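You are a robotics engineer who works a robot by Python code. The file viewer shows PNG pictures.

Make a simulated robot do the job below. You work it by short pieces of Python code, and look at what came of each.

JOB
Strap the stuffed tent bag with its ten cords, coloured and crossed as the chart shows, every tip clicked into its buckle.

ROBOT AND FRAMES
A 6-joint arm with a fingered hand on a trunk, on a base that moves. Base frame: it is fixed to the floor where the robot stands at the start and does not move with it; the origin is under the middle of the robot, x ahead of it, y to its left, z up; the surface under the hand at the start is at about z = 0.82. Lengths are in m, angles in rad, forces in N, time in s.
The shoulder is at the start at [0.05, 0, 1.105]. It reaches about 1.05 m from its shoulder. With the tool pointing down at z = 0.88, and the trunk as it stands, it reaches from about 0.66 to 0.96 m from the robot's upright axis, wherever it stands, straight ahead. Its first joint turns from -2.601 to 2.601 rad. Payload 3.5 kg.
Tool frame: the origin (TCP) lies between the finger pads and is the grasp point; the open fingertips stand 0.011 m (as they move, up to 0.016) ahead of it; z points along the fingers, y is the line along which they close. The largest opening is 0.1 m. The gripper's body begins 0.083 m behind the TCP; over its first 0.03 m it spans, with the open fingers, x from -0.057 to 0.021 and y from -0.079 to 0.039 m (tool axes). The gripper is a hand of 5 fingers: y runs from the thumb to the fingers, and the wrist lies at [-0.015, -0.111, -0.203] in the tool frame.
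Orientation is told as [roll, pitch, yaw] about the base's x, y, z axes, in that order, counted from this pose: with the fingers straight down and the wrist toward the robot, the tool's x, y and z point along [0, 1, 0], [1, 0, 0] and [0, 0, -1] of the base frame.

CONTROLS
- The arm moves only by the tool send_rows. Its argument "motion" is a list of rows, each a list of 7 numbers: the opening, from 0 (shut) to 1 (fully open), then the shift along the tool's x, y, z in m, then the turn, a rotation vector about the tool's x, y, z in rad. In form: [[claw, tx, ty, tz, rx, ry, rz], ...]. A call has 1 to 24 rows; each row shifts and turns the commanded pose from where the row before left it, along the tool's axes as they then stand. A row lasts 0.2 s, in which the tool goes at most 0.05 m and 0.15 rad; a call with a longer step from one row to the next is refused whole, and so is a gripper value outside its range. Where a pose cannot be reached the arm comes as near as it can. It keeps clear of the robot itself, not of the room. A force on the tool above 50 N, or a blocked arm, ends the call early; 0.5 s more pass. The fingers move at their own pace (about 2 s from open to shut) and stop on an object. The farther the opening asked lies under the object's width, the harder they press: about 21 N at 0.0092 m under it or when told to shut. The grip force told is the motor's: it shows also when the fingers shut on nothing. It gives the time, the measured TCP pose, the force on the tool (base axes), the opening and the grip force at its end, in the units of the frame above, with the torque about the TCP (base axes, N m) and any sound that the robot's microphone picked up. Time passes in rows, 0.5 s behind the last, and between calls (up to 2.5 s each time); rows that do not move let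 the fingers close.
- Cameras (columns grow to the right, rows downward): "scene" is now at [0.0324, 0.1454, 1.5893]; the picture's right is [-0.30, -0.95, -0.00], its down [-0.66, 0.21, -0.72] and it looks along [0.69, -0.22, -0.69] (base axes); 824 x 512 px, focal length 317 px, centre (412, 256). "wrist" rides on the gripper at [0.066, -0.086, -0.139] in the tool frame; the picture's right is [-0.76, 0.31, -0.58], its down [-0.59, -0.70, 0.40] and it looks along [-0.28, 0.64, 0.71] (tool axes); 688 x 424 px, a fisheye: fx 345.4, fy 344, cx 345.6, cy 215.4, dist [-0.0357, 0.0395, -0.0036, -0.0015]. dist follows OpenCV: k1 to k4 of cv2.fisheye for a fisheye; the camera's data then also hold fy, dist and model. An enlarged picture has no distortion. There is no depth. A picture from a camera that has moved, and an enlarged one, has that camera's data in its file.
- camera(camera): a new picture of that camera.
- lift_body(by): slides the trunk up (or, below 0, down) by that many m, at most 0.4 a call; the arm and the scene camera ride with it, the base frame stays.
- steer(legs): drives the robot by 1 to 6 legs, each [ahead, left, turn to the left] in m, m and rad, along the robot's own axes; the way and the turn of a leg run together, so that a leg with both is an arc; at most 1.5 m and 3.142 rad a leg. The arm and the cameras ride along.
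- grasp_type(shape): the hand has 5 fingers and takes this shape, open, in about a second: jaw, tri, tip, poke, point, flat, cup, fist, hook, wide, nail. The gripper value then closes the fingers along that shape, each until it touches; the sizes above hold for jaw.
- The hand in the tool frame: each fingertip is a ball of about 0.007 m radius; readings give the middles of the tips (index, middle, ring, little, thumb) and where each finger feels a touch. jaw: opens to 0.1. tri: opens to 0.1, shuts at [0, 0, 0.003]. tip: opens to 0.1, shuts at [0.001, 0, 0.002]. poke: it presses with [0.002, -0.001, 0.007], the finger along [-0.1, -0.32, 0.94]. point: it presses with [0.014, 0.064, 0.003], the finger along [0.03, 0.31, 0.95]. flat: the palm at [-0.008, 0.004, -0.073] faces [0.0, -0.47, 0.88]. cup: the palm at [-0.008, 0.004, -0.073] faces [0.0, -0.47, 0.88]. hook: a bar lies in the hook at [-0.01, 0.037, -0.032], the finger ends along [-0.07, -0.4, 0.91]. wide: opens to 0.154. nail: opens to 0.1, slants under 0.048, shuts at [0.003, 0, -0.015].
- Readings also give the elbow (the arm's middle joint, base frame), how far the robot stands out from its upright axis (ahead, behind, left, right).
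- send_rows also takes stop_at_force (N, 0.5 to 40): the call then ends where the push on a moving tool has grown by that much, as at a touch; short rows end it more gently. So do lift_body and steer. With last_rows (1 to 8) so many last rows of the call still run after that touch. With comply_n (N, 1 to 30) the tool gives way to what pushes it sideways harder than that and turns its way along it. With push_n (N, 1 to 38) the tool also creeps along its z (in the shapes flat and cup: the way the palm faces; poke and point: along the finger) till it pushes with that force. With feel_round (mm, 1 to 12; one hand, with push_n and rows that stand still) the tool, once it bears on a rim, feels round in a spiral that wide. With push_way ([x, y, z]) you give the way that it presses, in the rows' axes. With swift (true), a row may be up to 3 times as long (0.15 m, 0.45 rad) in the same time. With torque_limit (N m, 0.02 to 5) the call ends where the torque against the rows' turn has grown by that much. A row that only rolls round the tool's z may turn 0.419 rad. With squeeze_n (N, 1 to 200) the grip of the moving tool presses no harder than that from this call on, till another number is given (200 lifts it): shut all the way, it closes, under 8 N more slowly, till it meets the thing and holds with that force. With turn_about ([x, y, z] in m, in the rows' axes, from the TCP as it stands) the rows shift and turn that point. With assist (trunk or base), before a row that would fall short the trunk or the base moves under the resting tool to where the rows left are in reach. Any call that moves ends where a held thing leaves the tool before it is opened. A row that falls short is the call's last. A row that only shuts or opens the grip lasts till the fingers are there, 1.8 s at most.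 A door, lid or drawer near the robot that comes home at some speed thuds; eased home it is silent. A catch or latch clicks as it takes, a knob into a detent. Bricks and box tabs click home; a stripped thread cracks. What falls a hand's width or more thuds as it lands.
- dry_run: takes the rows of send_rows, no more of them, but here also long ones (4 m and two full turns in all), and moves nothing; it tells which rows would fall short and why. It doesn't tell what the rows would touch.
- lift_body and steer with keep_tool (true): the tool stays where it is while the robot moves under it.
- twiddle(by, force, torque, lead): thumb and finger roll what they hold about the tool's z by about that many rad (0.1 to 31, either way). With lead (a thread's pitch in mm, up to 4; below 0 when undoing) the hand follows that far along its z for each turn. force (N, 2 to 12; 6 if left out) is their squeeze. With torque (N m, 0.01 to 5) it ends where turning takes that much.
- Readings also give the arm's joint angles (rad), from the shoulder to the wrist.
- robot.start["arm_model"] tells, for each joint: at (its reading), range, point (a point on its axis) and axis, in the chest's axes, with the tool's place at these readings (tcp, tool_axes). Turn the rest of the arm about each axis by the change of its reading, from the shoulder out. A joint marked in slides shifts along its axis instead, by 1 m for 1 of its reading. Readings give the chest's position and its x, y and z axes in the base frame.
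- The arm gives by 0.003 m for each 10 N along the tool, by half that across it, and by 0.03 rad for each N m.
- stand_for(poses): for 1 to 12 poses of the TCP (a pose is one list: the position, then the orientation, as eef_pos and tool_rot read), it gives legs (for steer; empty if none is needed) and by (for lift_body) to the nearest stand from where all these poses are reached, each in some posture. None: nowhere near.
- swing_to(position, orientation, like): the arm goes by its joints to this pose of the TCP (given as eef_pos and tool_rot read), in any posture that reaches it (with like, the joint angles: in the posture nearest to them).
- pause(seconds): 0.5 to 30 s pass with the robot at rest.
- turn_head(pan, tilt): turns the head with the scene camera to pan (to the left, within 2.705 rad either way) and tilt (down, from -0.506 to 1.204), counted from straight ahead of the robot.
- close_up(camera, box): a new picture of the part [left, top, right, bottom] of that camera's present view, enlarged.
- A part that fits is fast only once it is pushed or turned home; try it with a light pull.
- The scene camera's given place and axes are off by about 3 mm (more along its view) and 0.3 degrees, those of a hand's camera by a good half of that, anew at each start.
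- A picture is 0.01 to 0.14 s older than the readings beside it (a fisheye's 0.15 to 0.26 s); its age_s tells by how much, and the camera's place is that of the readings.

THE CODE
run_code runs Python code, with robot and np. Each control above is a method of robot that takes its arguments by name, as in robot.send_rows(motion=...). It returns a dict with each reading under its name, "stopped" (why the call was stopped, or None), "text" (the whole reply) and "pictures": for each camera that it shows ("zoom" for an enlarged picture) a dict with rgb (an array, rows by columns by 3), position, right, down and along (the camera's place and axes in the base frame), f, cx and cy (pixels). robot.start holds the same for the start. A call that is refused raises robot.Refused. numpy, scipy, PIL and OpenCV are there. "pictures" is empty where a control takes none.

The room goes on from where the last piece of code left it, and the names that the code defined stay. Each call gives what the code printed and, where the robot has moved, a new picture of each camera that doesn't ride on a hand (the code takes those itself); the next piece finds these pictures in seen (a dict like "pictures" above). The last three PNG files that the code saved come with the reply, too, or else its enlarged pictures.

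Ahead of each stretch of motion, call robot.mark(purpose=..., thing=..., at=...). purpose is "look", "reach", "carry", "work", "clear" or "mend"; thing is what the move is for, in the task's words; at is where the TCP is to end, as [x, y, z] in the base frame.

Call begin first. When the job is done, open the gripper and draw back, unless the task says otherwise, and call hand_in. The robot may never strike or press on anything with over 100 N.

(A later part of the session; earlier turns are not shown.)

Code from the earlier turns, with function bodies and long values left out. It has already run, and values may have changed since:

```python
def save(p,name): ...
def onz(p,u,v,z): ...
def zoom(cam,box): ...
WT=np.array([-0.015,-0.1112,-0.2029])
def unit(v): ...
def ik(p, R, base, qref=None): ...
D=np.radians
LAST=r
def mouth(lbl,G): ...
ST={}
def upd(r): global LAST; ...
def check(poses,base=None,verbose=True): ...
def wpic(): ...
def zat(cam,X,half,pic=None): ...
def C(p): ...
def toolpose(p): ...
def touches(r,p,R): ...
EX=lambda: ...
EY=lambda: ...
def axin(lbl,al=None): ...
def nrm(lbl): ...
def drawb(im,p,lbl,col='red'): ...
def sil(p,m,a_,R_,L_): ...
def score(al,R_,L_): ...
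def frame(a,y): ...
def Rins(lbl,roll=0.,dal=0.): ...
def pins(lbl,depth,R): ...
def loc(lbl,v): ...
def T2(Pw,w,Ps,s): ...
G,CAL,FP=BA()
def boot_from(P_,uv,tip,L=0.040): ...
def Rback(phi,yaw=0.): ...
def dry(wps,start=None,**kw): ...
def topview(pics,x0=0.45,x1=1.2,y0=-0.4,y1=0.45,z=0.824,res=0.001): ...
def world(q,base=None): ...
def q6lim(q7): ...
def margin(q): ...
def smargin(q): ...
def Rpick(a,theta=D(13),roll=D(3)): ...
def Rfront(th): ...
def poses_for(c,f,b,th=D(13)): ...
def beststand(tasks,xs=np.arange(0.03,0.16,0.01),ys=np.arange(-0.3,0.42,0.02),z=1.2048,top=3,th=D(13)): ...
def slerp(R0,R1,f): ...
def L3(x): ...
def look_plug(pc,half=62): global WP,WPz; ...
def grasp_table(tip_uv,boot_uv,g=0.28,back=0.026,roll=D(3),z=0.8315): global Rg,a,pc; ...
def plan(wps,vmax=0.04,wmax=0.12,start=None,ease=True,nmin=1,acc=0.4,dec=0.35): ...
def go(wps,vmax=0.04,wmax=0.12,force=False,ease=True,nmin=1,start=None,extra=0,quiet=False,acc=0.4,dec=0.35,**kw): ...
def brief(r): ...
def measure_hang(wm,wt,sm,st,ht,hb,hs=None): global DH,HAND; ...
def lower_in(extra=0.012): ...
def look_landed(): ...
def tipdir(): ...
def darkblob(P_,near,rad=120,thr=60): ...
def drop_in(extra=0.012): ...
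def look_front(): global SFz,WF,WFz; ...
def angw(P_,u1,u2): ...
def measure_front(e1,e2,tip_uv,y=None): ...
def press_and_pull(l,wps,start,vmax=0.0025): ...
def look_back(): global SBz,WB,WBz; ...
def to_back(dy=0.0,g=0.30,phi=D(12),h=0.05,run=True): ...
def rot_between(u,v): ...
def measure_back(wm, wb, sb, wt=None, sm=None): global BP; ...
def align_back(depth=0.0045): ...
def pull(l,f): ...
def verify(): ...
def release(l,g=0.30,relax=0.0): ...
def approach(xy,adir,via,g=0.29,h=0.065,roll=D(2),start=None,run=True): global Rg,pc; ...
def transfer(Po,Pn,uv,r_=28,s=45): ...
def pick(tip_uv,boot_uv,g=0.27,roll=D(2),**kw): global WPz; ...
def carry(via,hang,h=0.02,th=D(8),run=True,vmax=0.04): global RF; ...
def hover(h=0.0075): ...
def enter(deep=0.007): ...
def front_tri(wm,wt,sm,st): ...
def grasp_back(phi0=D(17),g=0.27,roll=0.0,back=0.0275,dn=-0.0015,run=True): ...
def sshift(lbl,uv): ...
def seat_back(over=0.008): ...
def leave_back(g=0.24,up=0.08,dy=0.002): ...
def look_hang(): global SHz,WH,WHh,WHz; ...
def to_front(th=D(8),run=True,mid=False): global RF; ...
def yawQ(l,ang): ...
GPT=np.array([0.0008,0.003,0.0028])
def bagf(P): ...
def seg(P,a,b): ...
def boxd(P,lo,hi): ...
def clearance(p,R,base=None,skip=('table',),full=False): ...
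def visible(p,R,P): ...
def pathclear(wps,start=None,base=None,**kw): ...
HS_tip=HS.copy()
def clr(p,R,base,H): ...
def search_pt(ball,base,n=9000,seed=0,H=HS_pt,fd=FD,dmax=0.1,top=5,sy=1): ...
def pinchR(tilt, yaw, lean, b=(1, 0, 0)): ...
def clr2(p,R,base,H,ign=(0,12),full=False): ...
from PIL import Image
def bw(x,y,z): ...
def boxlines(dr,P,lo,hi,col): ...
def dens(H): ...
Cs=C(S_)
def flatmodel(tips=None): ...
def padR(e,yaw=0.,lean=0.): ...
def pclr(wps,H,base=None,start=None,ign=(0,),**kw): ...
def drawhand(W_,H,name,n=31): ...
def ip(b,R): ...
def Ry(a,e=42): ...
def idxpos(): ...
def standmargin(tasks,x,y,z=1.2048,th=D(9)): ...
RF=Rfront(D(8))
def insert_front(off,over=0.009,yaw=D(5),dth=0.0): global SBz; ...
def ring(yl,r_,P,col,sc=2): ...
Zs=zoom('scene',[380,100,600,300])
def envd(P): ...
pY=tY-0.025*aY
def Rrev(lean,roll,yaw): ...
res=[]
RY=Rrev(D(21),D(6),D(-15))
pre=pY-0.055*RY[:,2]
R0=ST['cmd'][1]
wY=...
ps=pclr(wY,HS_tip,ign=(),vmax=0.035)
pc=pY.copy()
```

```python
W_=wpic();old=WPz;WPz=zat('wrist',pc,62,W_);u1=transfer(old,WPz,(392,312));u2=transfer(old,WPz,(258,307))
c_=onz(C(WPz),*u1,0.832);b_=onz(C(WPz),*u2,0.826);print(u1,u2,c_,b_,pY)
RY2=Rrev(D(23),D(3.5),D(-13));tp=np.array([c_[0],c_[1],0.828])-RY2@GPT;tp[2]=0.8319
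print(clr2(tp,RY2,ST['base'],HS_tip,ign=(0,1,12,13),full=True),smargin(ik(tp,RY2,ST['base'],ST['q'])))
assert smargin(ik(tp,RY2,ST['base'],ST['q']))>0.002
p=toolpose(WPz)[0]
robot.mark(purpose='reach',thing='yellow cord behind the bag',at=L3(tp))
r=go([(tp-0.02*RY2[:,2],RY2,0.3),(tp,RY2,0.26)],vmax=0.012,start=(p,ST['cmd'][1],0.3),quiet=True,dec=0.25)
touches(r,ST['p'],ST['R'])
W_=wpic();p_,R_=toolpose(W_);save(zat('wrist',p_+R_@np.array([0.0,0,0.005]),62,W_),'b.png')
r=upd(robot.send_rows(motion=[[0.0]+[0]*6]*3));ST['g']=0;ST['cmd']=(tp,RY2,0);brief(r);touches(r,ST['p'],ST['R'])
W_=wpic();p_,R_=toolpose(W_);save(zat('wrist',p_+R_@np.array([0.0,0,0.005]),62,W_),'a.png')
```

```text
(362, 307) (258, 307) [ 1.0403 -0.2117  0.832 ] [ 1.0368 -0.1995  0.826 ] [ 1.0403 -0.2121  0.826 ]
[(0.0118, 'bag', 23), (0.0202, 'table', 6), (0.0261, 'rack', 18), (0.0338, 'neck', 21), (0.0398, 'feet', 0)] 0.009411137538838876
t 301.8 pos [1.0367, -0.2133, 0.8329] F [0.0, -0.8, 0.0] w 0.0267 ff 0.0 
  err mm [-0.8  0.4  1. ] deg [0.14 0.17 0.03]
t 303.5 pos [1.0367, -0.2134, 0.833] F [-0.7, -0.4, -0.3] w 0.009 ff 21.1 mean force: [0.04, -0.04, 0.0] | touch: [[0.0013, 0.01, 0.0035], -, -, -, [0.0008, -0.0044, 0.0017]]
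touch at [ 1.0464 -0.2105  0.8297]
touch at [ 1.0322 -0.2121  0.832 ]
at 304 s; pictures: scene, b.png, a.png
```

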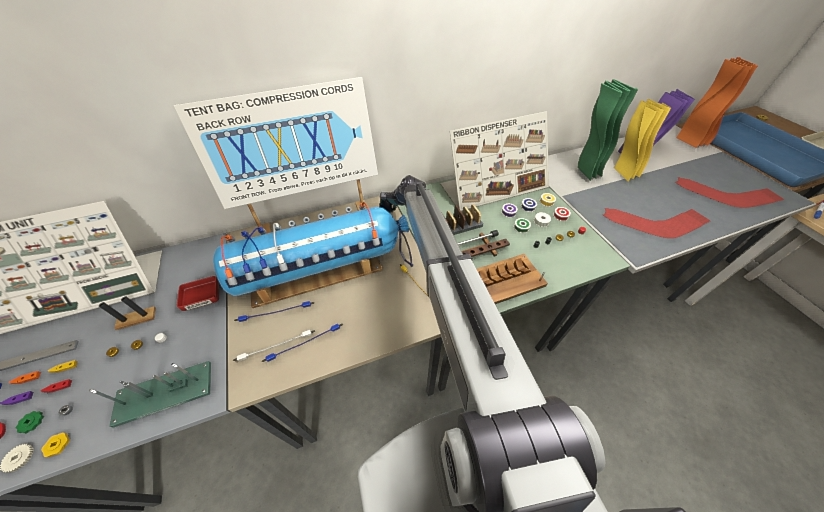

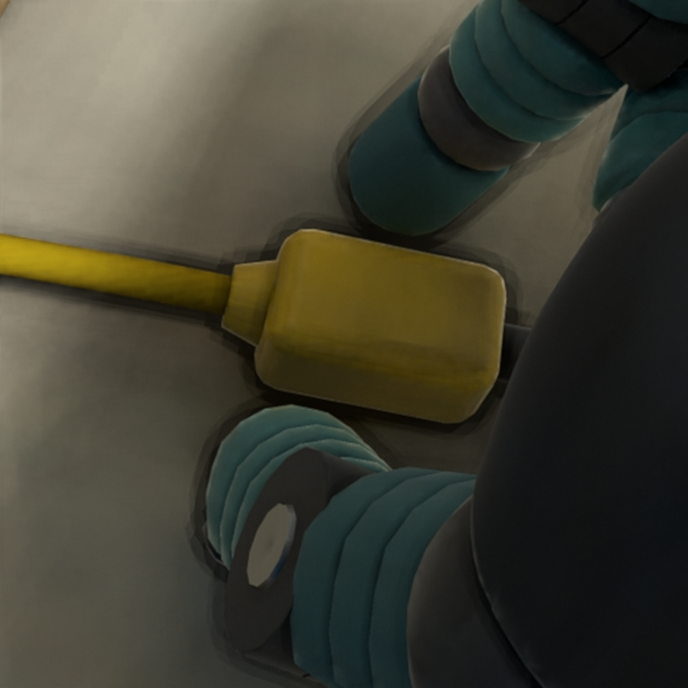

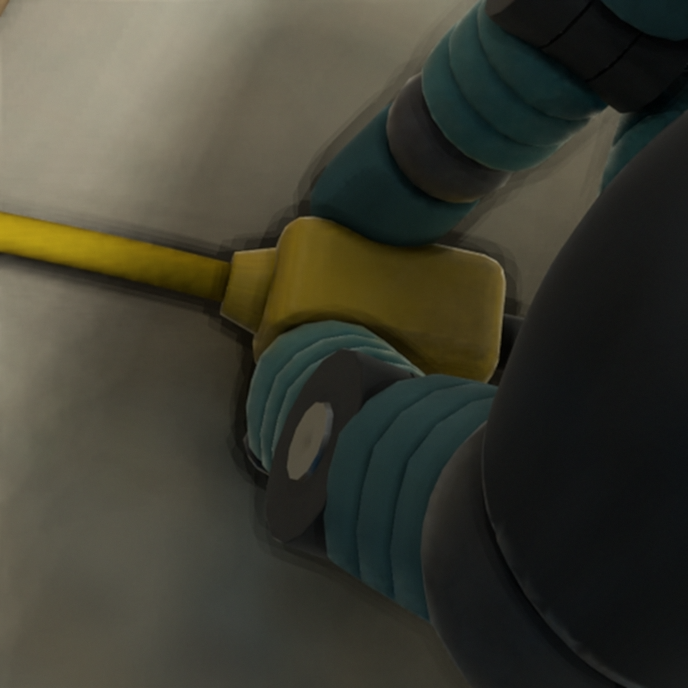

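```python
p0,R0,_=ST['cmd']
Rl=Rpick((-0.5,0.87,0),D(23),D(3))
wc_=[(p0+[0.001,-0.012,0.03],R0,0),(np.array([1.015,-0.285,0.98]),R0,0),(np.array([0.965,-0.315,1.125]),slerp(R0,Rl,0.2),0),(np.array([0.83,-0.28,1.175]),slerp(R0,Rl,0.6),0),(np.array([0.735,-0.1,1.12]),Rl,0),(np.array([0.705,0.06,1.05]),Rl,0)]
ps=pclr(wc_,HS_tip,ign=(0,1,12,13),vmax=0.035,dec=0.2)
assert check(ps,verbose=False)>0
robot.mark(purpose='carry',thing='yellow cord, to lay it where its tip can be gripped',at=[0.72,-0.085,0.834])
r=go(wc_,vmax=0.035,start=ST['cmd'],dec=0.2,quiet=True,acc=0.25)
W_=wpic();save(W_,'b.png');SL=zat('scene',ST['p']+[-0.02,0.05,-0.12],55);save(SL,'a.png')
```

```text
clearance [((0.0234, 'bag', 23), 0), ((0.0394, 'ribbon', 22), 3), ((0.0395, 'rack', 9), 2)]
rows 28 margins [2.26  0.589 9.    0.011 2.233 0.491 2.56 ] max jump 0.06
t 310.6 pos [0.7055, 0.0599, 1.0512] F [-0.1, -0.7, 0.1] w 0.0078 ff 20.8 touch: [[0.0018, 0.0091, 0.0026], -, -, -, [0.0003, -0.0038, 0.0016]]
  err mm [ 0.5 -0.1  1.2] deg [ 0.07 -0.05  0.42]
at 311 s; pictures: scene, b.png, a.png
```

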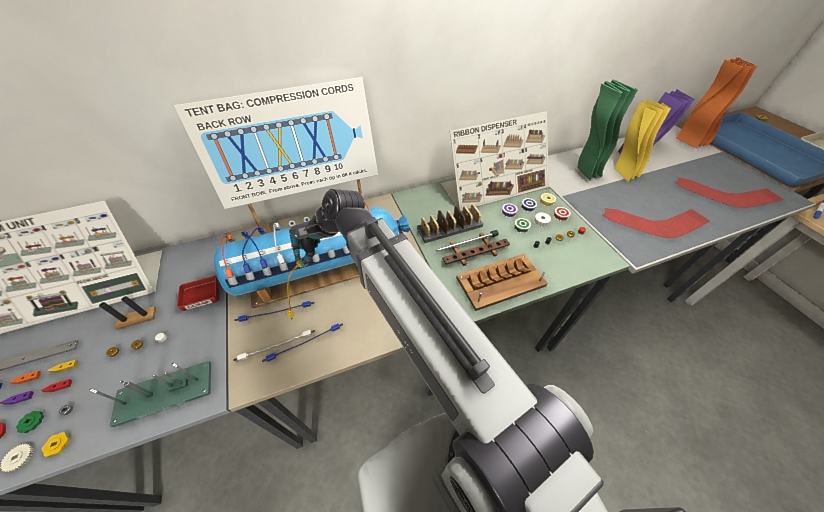

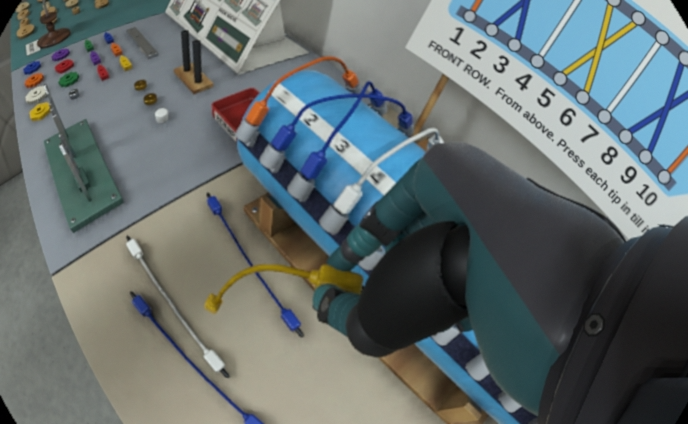

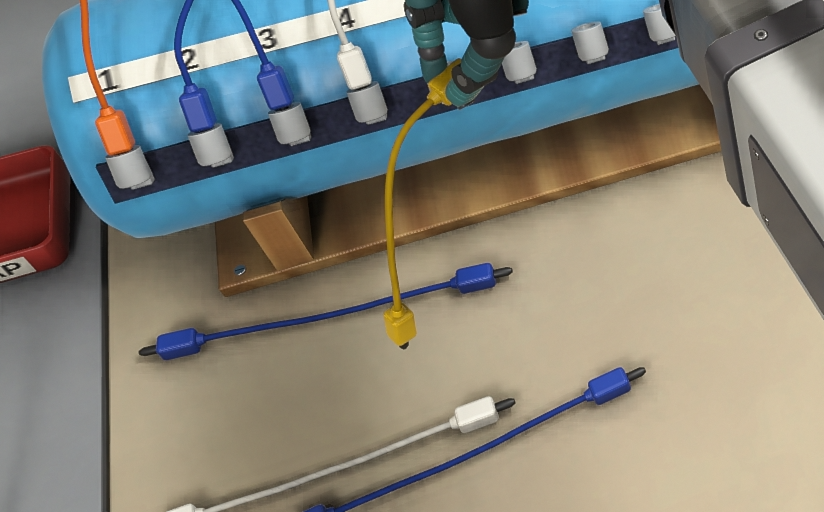

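```python
W_=wpic();X,e=T2(W_,(212,303),SL,(400,326));print(X,e,X-ST['p'])
ftip=X-[0,0,0.024];hz=ftip[2]-0.82;print('tip above table',hz)
td=np.array([0.668,0.14]);d=td-ftip[:2];p0,R0,_=ST['cmd']
Rl2=Rpick((-0.27,0.96,0),D(21),D(3))
pa=p0+[d[0],d[1],-hz+0.004];end=np.array([0.722,-0.085,0.8345])
wl=[(pa,R0,0),(pa+[0.004,-0.028,-0.028],R0,0),(np.array([0.712,-0.035,0.915]),slerp(R0,Rl2,0.6),0),(end+[-0.002,0.008,0.018],Rl2,0),(end,Rl2,0)]
print(pa);ps=pclr(wl,HS_tip,ign=(0,1,12,13),vmax=0.02,dec=0.2)
```

```text
[0.6574 0.1366 0.9034] [0.004330147415726875, 0.00433014741572685] [-0.0481  0.0767 -0.1478]
tip above table 0.059409887634154224
[0.7156 0.0634 0.9946]
clearance [((0.0047, 'buckles', 6), 6), ((0.0058, 'buckles', 6), 5), ((0.0088, 'buckles', 6), 7)]
rows 17 margins [2.286 0.549 9.    0.017 2.227 0.879 2.527] max jump 0.04
at 312 s; pictures: none, as the robot has not moved
```

```python
td=np.array([0.657,0.118]);d=td-ftip[:2];pa=p0+[d[0],d[1],-hz+0.004];end=np.array([0.724,-0.108,0.8345])
wl=[(pa,R0,0),(pa+[0.004,-0.028,-0.028],R0,0),(np.array([0.712,-0.058,0.915]),slerp(R0,Rl2,0.6),0),(end+[-0.002,0.008,0.018],Rl2,0),(end,Rl2,0)]
print(pa);ps=pclr(wl,HS_tip,ign=(0,1,12,13),vmax=0.02,dec=0.2)
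assert check(ps,verbose=False)>0.002
robot.mark(purpose='carry',thing='yellow cord, to lay it where its tip can be gripped',at=L3(end))
r=go(wl,vmax=0.02,start=ST['cmd'],dec=0.2,quiet=True)
robot.mark(purpose='clear',thing='yellow cord',at=L3(end+[0,0,0.05]))
r=go([(end,Rl2,0.28)],start=(end,Rl2,0.28),ease=False,quiet=True)
W_=wpic();save(W_,'b.png');SL=zat('scene',np.array([0.68,0.03,0.826]),50);save(SL,'a.png')
```

```text
[0.7046 0.0414 0.9946]
clearance [((0.0134, 'buckles', 10), 10), ((0.0139, 'buckles', 11), 9), ((0.0141, 'buckles', 10), 11)]
rows 17 margins [2.29  0.55  9.    0.016 2.208 0.877 2.477] max jump 0.04
t 315.6 pos [0.7241, -0.1071, 0.8364] F [1.0, 0.3, 0.3] w 0.0074 ff 21.4 touch: [[0.0005, 0.0094, 0.0032], -, -, -, [0.0001, -0.004, 0.0026]]
  err mm [0.1 0.9 1.9] deg [-0.03 -0.21  0.11]
t 317.5 pos [0.7241, -0.1072, 0.8366] F [-0.4, 0.3, 0.0] w 0.0254 ff 0.0 mean force: [-0.01, -0.1, 0.12]
  err mm [0.1 0.8 2.1] deg [-0.02 -0.26  0.11]
at 317 s; pictures: scene, b.png, a.png
```

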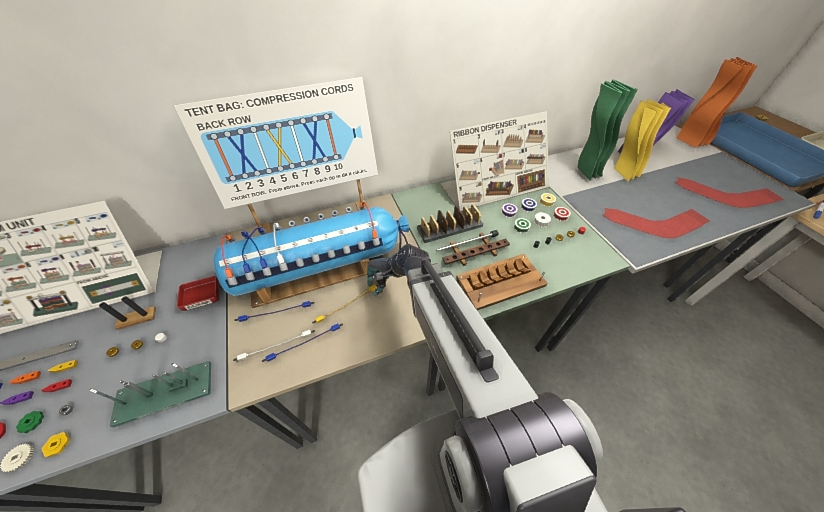

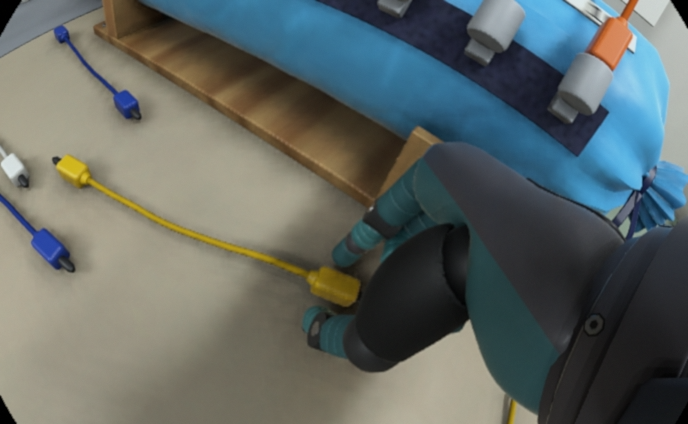

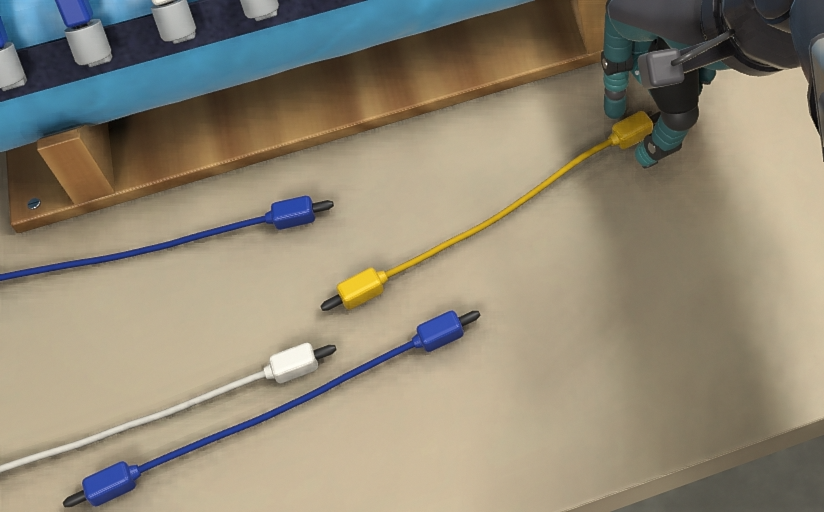

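```python
t_=onz(C(SL),322,307,0.826);b_=onz(C(SL),386,276,0.826);a_=unit(t_-b_);xy=(t_-0.024*a_)[:2];print(xy,a_)
for th in (9,11,13):
    R=Rpick(a_,D(th),D(2));pc_=np.array([*xy,0.826])
    print(th,[round(smargin(ik(pc_-h*R[:,2],R,ST['base'],ST['q'])),4) for h in (0.005,0.03,0.045,0.06)])
Zc=zoom('scene',[215,105,345,185]);save(Zc,'a.png')
```

```text
[0.6655 0.0675] [-0.2403  0.9707  0.    ]
9 [np.float64(0.0109), np.float64(0.0027), np.float64(-0.0016), np.float64(-0.0054)]
11 [np.float64(0.01), np.float64(0.0017), np.float64(-0.0027), np.float64(-0.0067)]
13 [np.float64(0.0093), np.float64(0.0009), np.float64(-0.0036), np.float64(-0.0077)]
at 317 s; pictures: a.png
```

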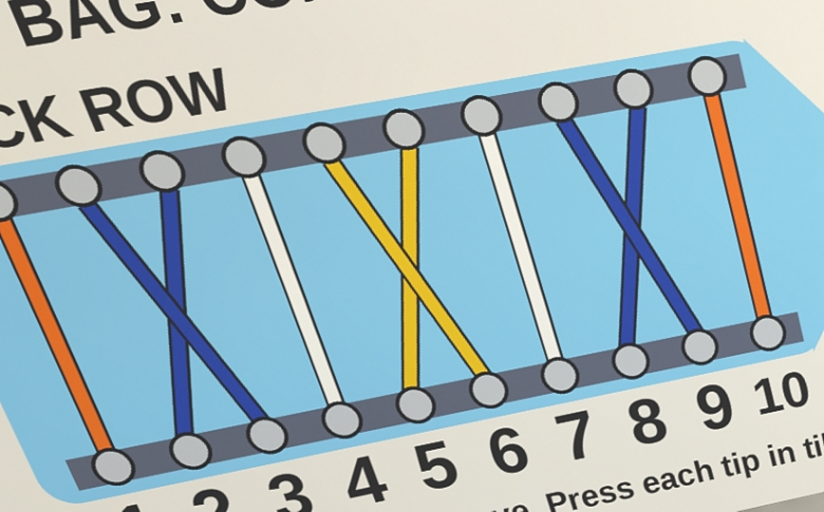

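```python
CUR=dict(name='yellow cord',F='F5',B='B6',theta=D(10))
p0,R0,_=ST['cmd']
approach(xy,a_[:2],[(p0+[-0.002,0.004,0.03],0.1),(np.array([0.705,-0.02,0.885]),0.5)],g=0.28,h=0.052,roll=D(6))
```

```text
rows 7 margins [2.126 0.58  9.    0.009 2.239 1.177 2.513] max jump 0.16
t 319.5 pos [0.6725, 0.0604, 0.878] F [-0.1, 0.4, -0.7] w 0.0254 ff 0.1 
  err mm [-0.3  0.3  1.1] deg [-0.17 -0.14  0.16]
at 320 s; pictures: scene, a.png, b.png
```

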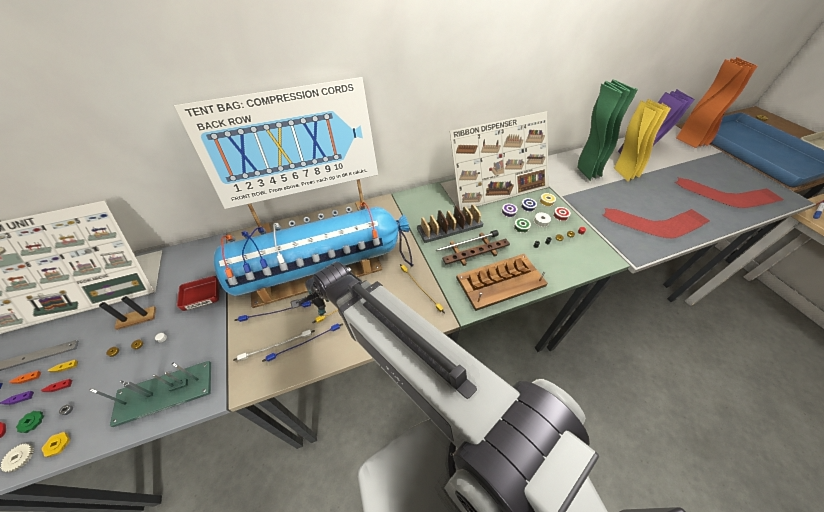

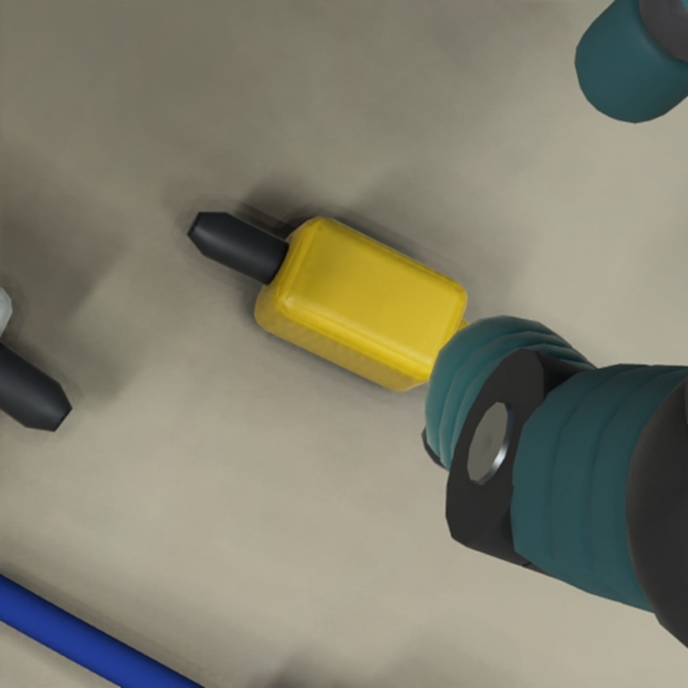

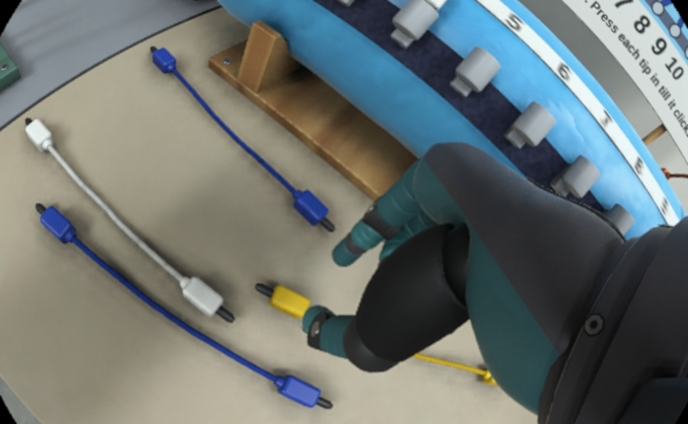

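```python
def settle_grip():
    for k in range(3):
        if LAST['finger_force']>8: break
        r=upd(robot.send_rows(motion=[[0.0]+[0]*6]*2));brief(r)
    tc=LAST.get('touch');ok=bool(tc) and tc[0] is not None and tc[4] is not None and LAST['finger_force']>8
    if ok: print('contacts',[(ST['p']+ST['R']@np.array(tc[k])).round(4) for k in (0,4)],'gap',round(tc[0][1]-tc[4][1],4))
    return ok
pick((194,223),(470,363),g=0.28);ok=settle_grip()
if ok:
    carry([(np.array([0.705,0.05,0.96]),0.1),(np.array([0.75,0.03,1.10]),0.55),(np.array([0.81,0.035,1.16]),0.95)],(0.1,0.002,-0.133),h=0.018,th=D(8))
```

```text
picks (194, 223) (471, 362) [0.6736 0.0612 0.8793] [0.6736 0.0612 0.8793]
plug [0.667  0.0685 0.826 ] [-0.2709  0.9626  0.    ] len 0.0402
t 320.7 pos [0.6642, 0.0642, 0.8321] F [-0.3, 0.0, 2.7] w 0.0256 ff 0.1 touch: [-, -, -, -, [-0.0058, -0.023, 0.0119]]
  err mm [-0.9 -0.4  0.6] deg [-0.12  0.09  0.04]
t 324.2 pos [0.6637, 0.0632, 0.8311] F [1.3, -0.8, 2.9] w 0.014 ff 20.4 mean force: [-0.65, -0.45, 3.2] | touch: [[-0.0005, 0.0129, 0.0041], -, -, -, [-0.0001, -0.0004, 0.003]]
[[0.0001, 0.0166, 0.0034], [-0.0076, -0.0134, -0.0377], [-0.0225, -0.0197, -0.0514], [-0.0306, -0.0174, -0.0618], [0.0001, -0.0067, 0.002]]
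contact heights [np.float64(0.8265), np.float64(0.8281)] gap 0.0133
contacts [array([0.6759, 0.0669, 0.8265]), array([0.6631, 0.0635, 0.8281])] gap 0.0133
rows 20 margins [ 2.113  0.576  9.    -0.002  2.194  0.566  1.118] max jump 0.15
not run
at 324 s; pictures: scene, 712_zoom.png
```

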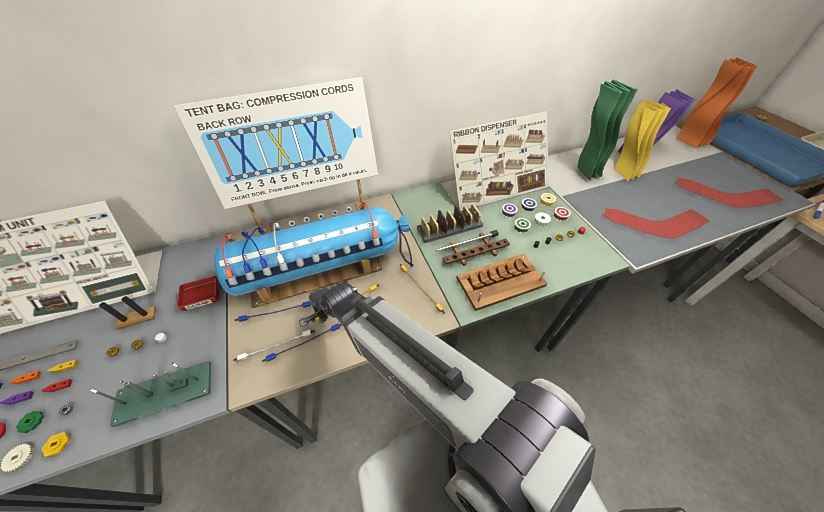

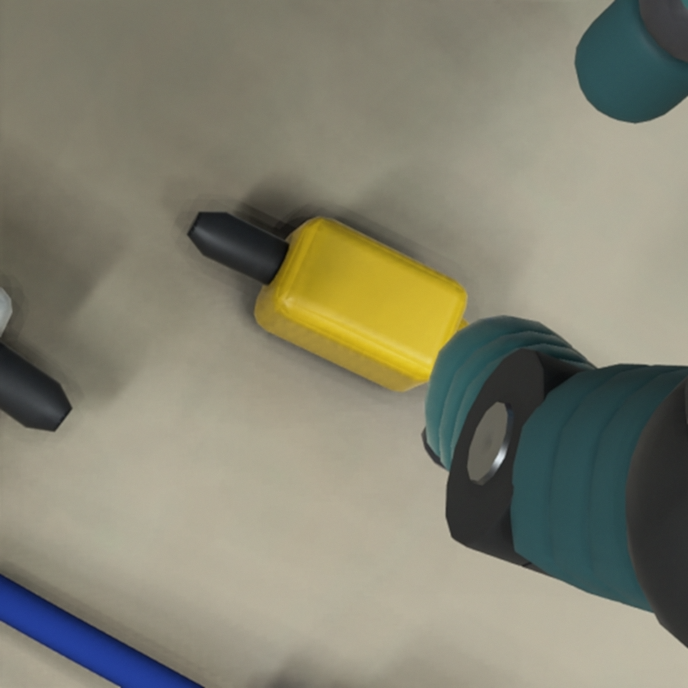

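```python
def carry(via,hang,h=0.02,th=D(8),run=True,vmax=0.04,first=(0.003,0,0.035)):
    global RF
    RF=Rfront(th);p0,R0,_=ST['cmd'];hp=mouth(CUR['B'],G)-np.array(hang)+[0,0,h]
    wps=[(p0+np.array(first),R0,0)]+[(np.array(v),slerp(R0,RF,f),0) for v,f in via]+[(hp,RF,0)]
    ps=pclr(wps,HS_tip,ign=(0,1,12,13),vmax=vmax,dec=0.2)
    if check(ps,verbose=False)<0.001 or not run: print('not run');return
    robot.mark(purpose='carry',thing=CUR['name'],at=L3(hp))
    go(wps,vmax=vmax,start=ST['cmd'],dec=0.2,quiet=True);r=upd(robot.pause(seconds=1.0));print(r.get('touch'));look_hang()
carry([((0.695,0.075,0.96),0.03),((0.712,0.085,1.125),0.3),((0.78,0.065,1.18),0.85)],(0.1,0.002,-0.133),h=0.018,th=D(8),first=(0.008,0.004,0.03))
```

```text
clearance [((0.0355, 'buckles', 2), 3), ((0.0414, 'buckles', 2), 2), ((0.0429, 'table', 5), 0)]
rows 21 margins [2.1   0.569 9.    0.008 2.194 0.54  1.118] max jump 0.19
t 328.8 pos [0.8479, 0.0435, 1.1209] F [-1.3, -0.3, 0.0] w 0.0162 ff 9.9 touch: [[0.0014, 0.0137, 0.0031], -, -, -, [0.0013, -0.0011, 0.0021]]
  err mm [-1.5 -1.4 -1. ] deg [0.05 0.14 0.11]
[[0.0015, 0.013, 0.003], None, None, None, [0.0007, -0.0009, 0.002]]
still? 0 after 0
mouth px [[282.9217 288.9452]] [[464.648  298.9966]]
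at 330 s; pictures: scene, a.png, b.png, c.png
```

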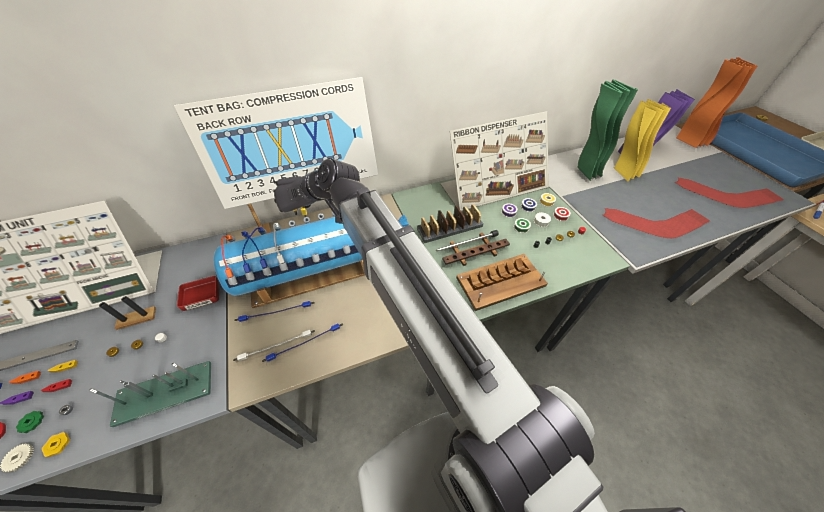

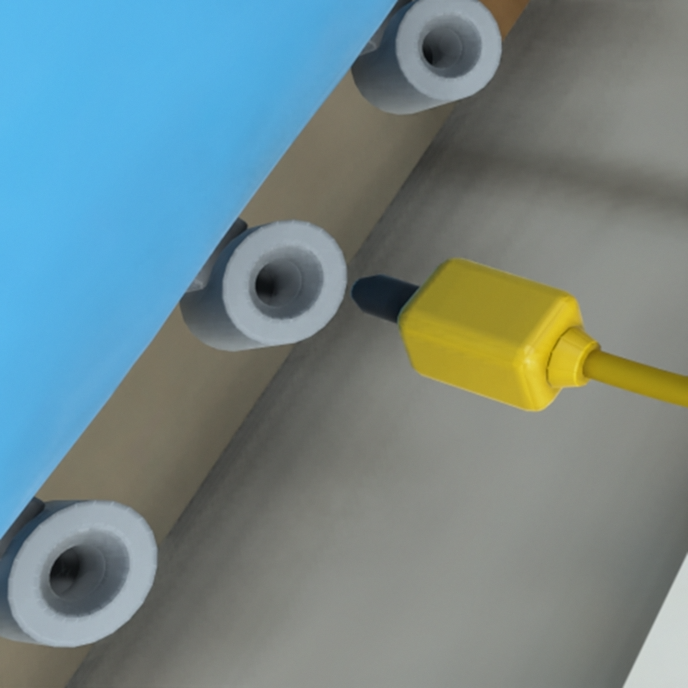

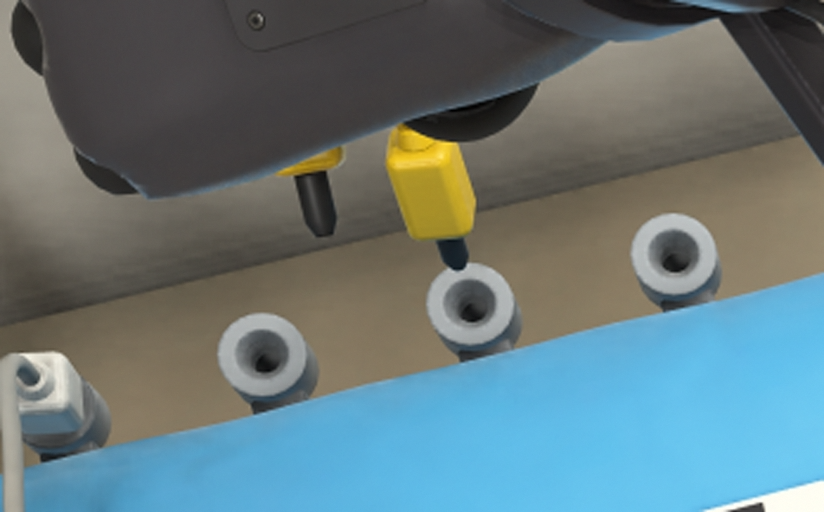

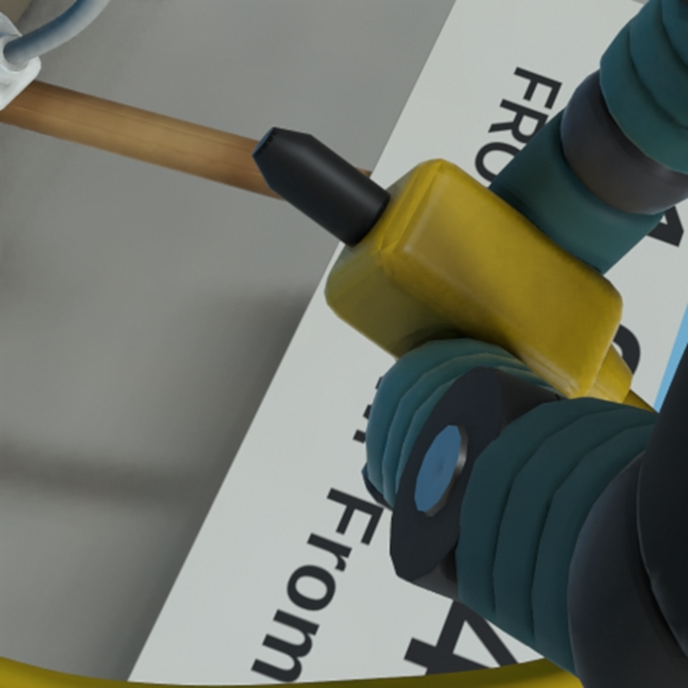

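```python
measure_hang((285,283),(358,291),(471,304),(457,264),(263,142),(368,219),(324,232))
```

```text
mouth-model [-0.0082 -0.0021  0.0058] err 0.0004 0.0001 move [ 0.0065  0.0008 -0.0173] hang [ 0.0947 -0.     -0.132 ]
held y 0.00605 [0.0282 0.006  0.0022] [ 0.9996  0.     -0.0297] 0.011705464287613243
held tri [0.0284 0.0063 0.0025] 0.00021675199325198516
at 330 s; pictures: none, as the robot has not moved
```

```python
hover()
```

```text
t 331.1 pos [0.8536, 0.0445, 1.1118] F [0.2, 0.6, -0.7] w 0.0167 ff 8.9 touch: [[0.0002, 0.0141, 0.0031], -, -, -, [-0.0004, -0.0018, 0.0014]]
  err mm [-0.1 -2.3  1.4] deg [-0.01  0.13 -0.12]
still? 0 after 0
mouth px [[277.1552 286.8656]] [[464.642  300.2212]]
at 332 s; pictures: scene, a.png, b.png, c.png
```

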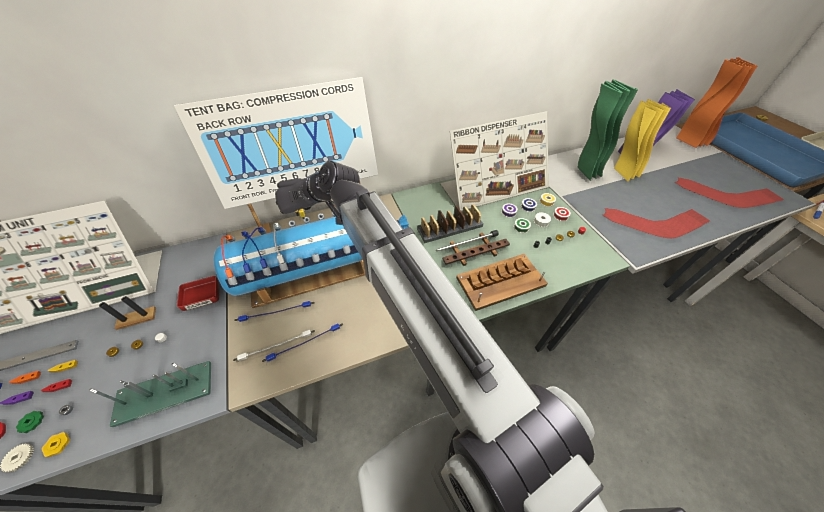

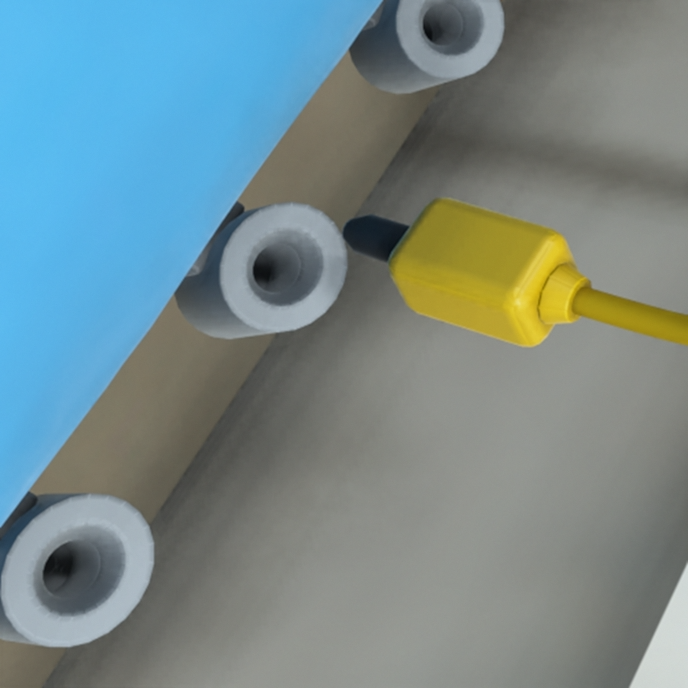

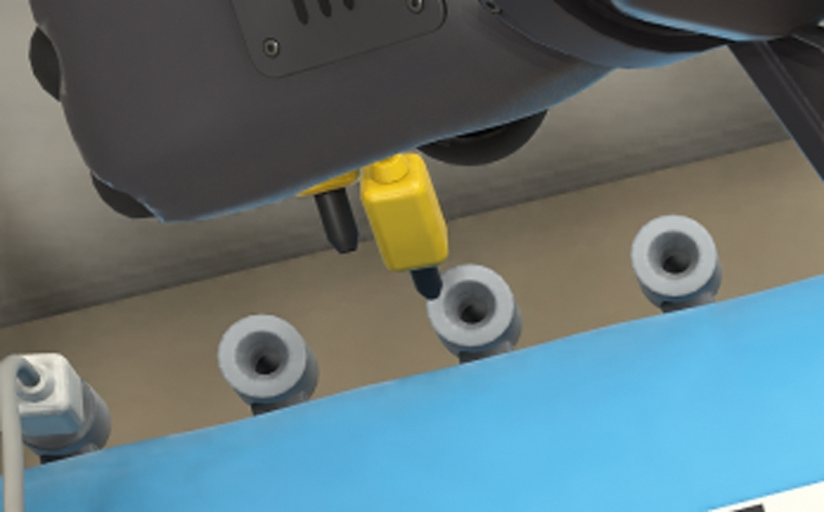

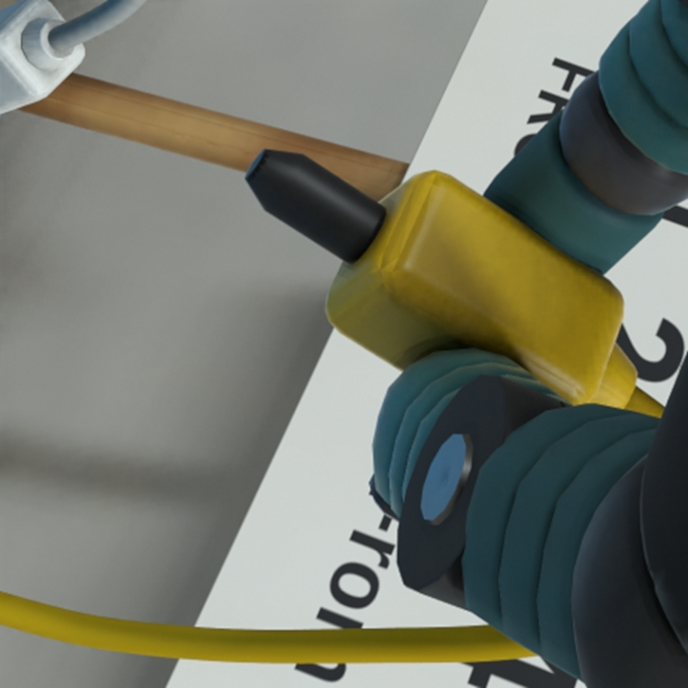

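```python
measure_hang((283,267),(349,231),(471,306),(432,294),(256,165),(363,234),(346,247))
hover(h=0.0065)
```

```text
mouth-model [-0.0141 -0.0027  0.01  ] err 0.0002 0.0002 move [ 0.0022 -0.0068 -0.0075] hang [ 0.0957  0.0062 -0.1327]
held y 0.006050000000000001 [0.0268 0.006  0.0059] [0.9972 0.     0.0743] 0.01137888990746813
held tri [0.0276 0.0029 0.0012] 0.0005092183145566597
t 332.9 pos [0.8556, 0.0384, 1.1093] F [0.5, 0.8, 0.1] w 0.0163 ff 9.6 touch: [[0.0008, 0.0126, 0.0026], -, -, -, [0.0011, -0.0011, 0.0013]]
  err mm [ 2.9 -2.2 -0.8] deg [-0.01  0.13 -0.12]
still? 0 after 0
mouth px [[272.7213 290.7774]] [[465.1263 300.3163]]
at 334 s; pictures: scene, a.png, b.png, c.png
```

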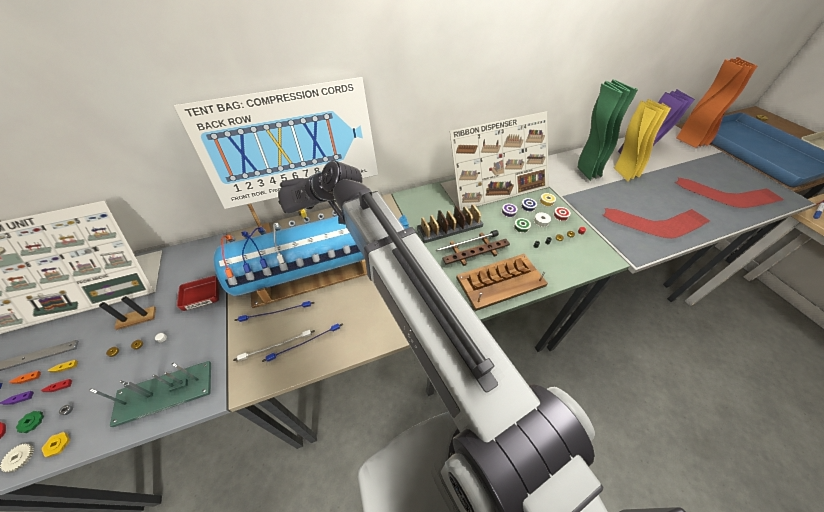

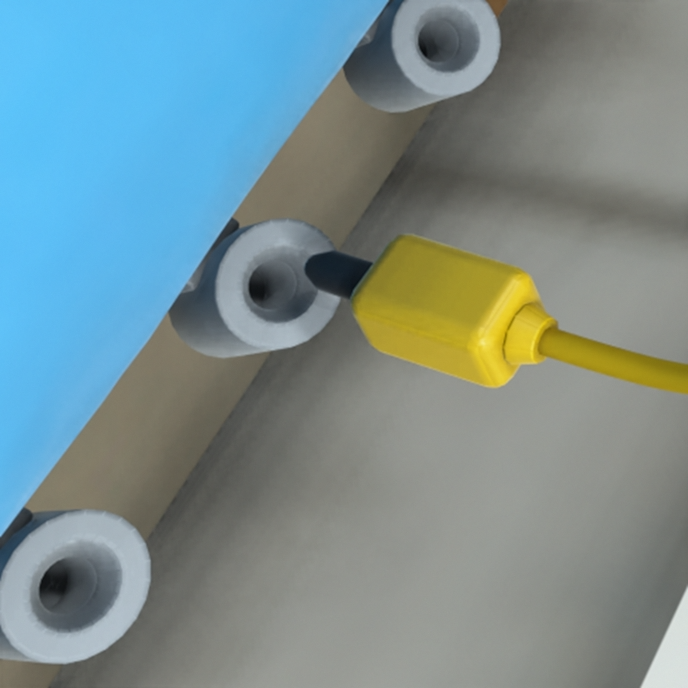

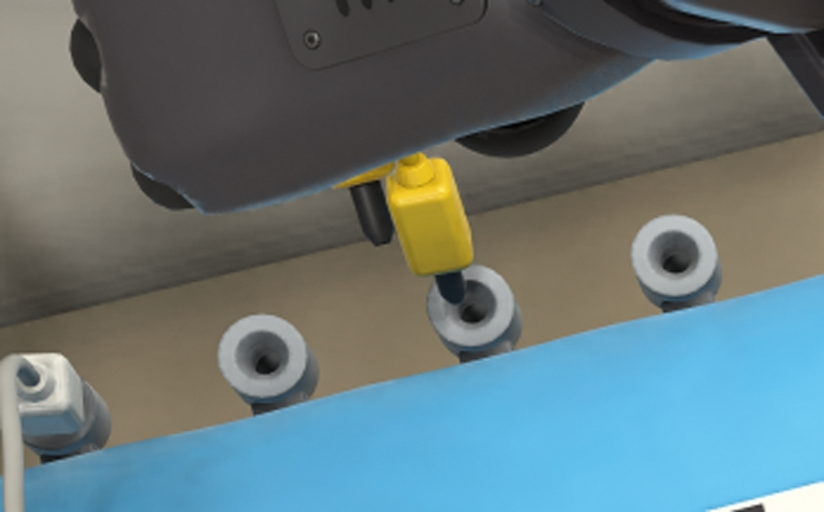

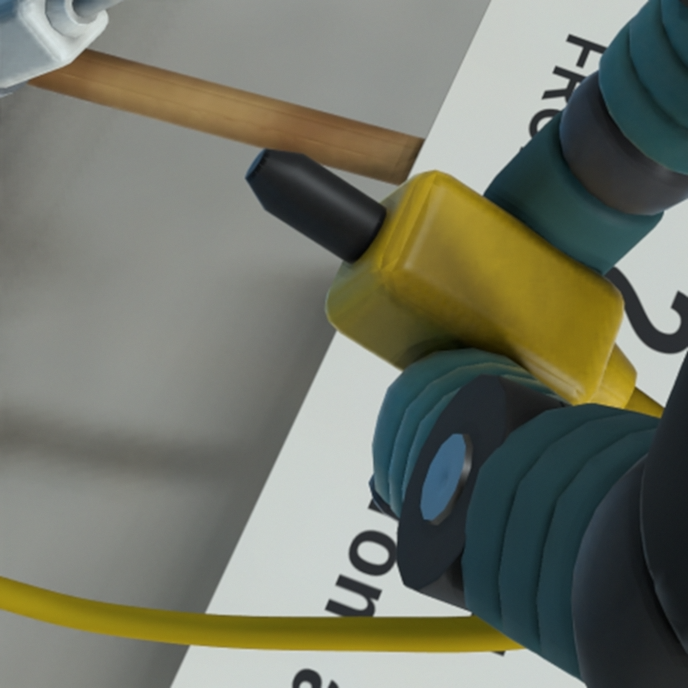

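```python
measure_hang((279,285),(311,266),(471,306),(455,299),(256,165),(363,234),(382,240))
enter();look_landed()
```

```text
mouth-model [-0.0079 -0.002   0.0057] err 0.0006 0.0004 move [ 0.0033 -0.0024 -0.0055] hang [ 0.0911  0.0093 -0.1332]
held y 0.00575 [0.027  0.0058 0.0054] [0.9972 0.     0.0743] 0.011341540600183003
held tri [0.0279 0.0041 0.0026] 0.00020704186216661283
t 335.3 pos [0.8637, 0.0361, 1.0973] F [0.5, 0.4, -0.8] w 0.0168 ff 8.4 touch: [[0.0007, 0.0129, 0.0029], -, -, -, [0.0006, -0.0008, 0.0021]]
  err mm [ 1.  -1.8  0.2] deg [-0.01  0.13 -0.12]
at 335 s; pictures: scene, a.png, b.png
```

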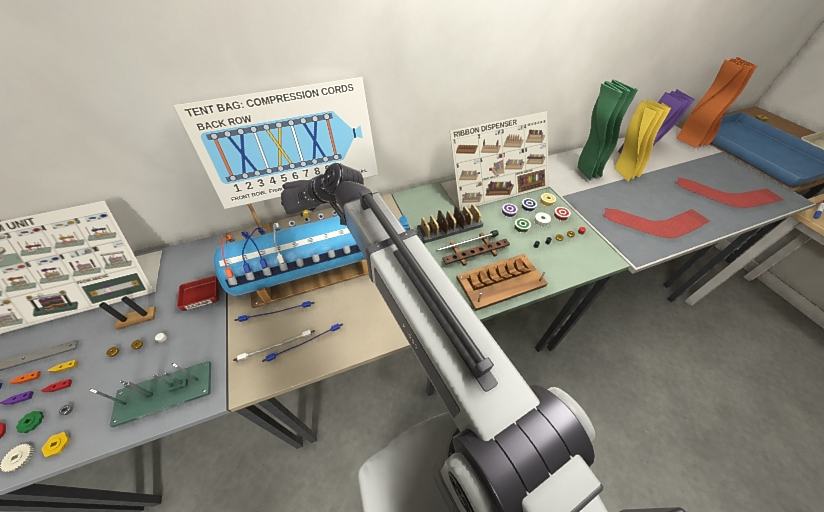

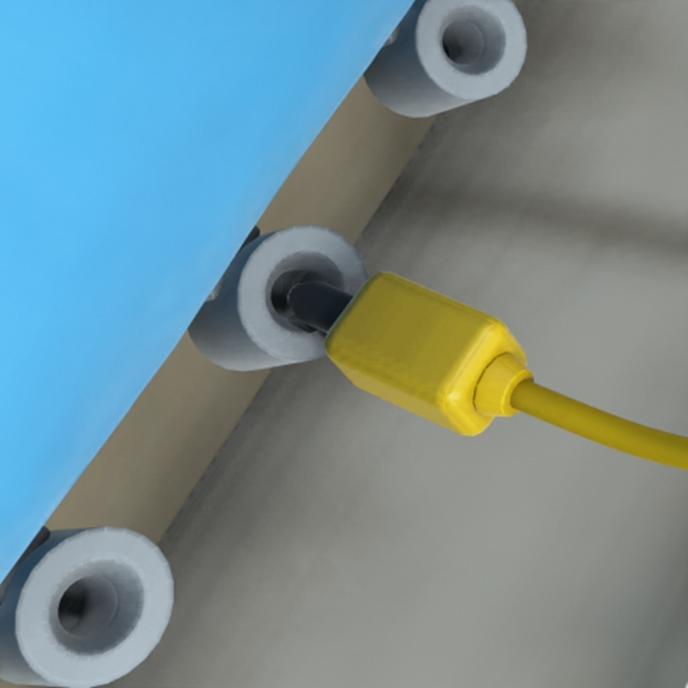

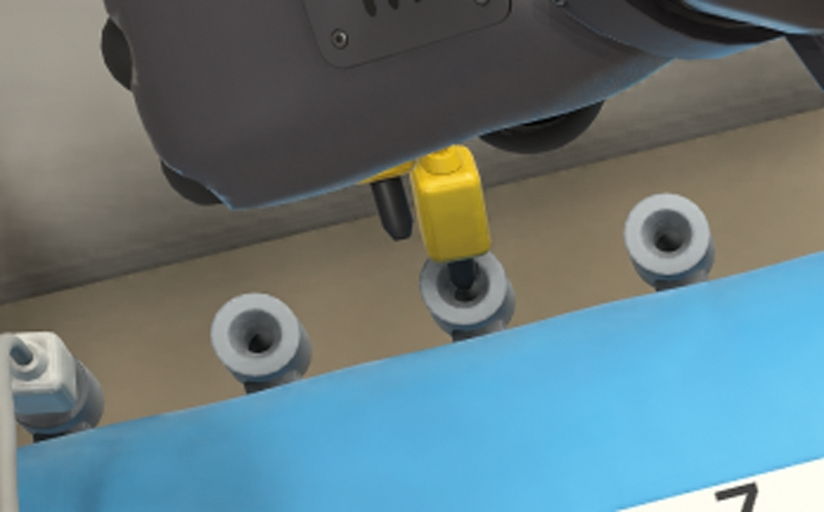

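```python
HAND=dict(tip=np.array([0.0275,0.0046,0.0045]),a=np.array([1,0,0.05]))
to_front(th=D(7))
```

```text
rows 12 margins [2.241 0.774 9.    0.061 2.104 1.035 0.985] max jump 0.02
t 338.5 pos [0.8105, 0.0763, 1.001] F [0.4, 0.0, 0.6] w 0.0168 ff 9.6 touch: [[0.001, 0.0131, 0.0027], -, -, -, [0.0008, -0.0011, 0.0022]]
  err mm [ 1.2 -2.8  0. ] deg [ 0.15  0.34 -0.12]
model mouth px [[274.718  303.3549]] [[404.7032 473.0056]] tip px [[345.8697 347.8453]] [[400.9038 450.9059]]
at 338 s; pictures: scene, a.png, b.png
```

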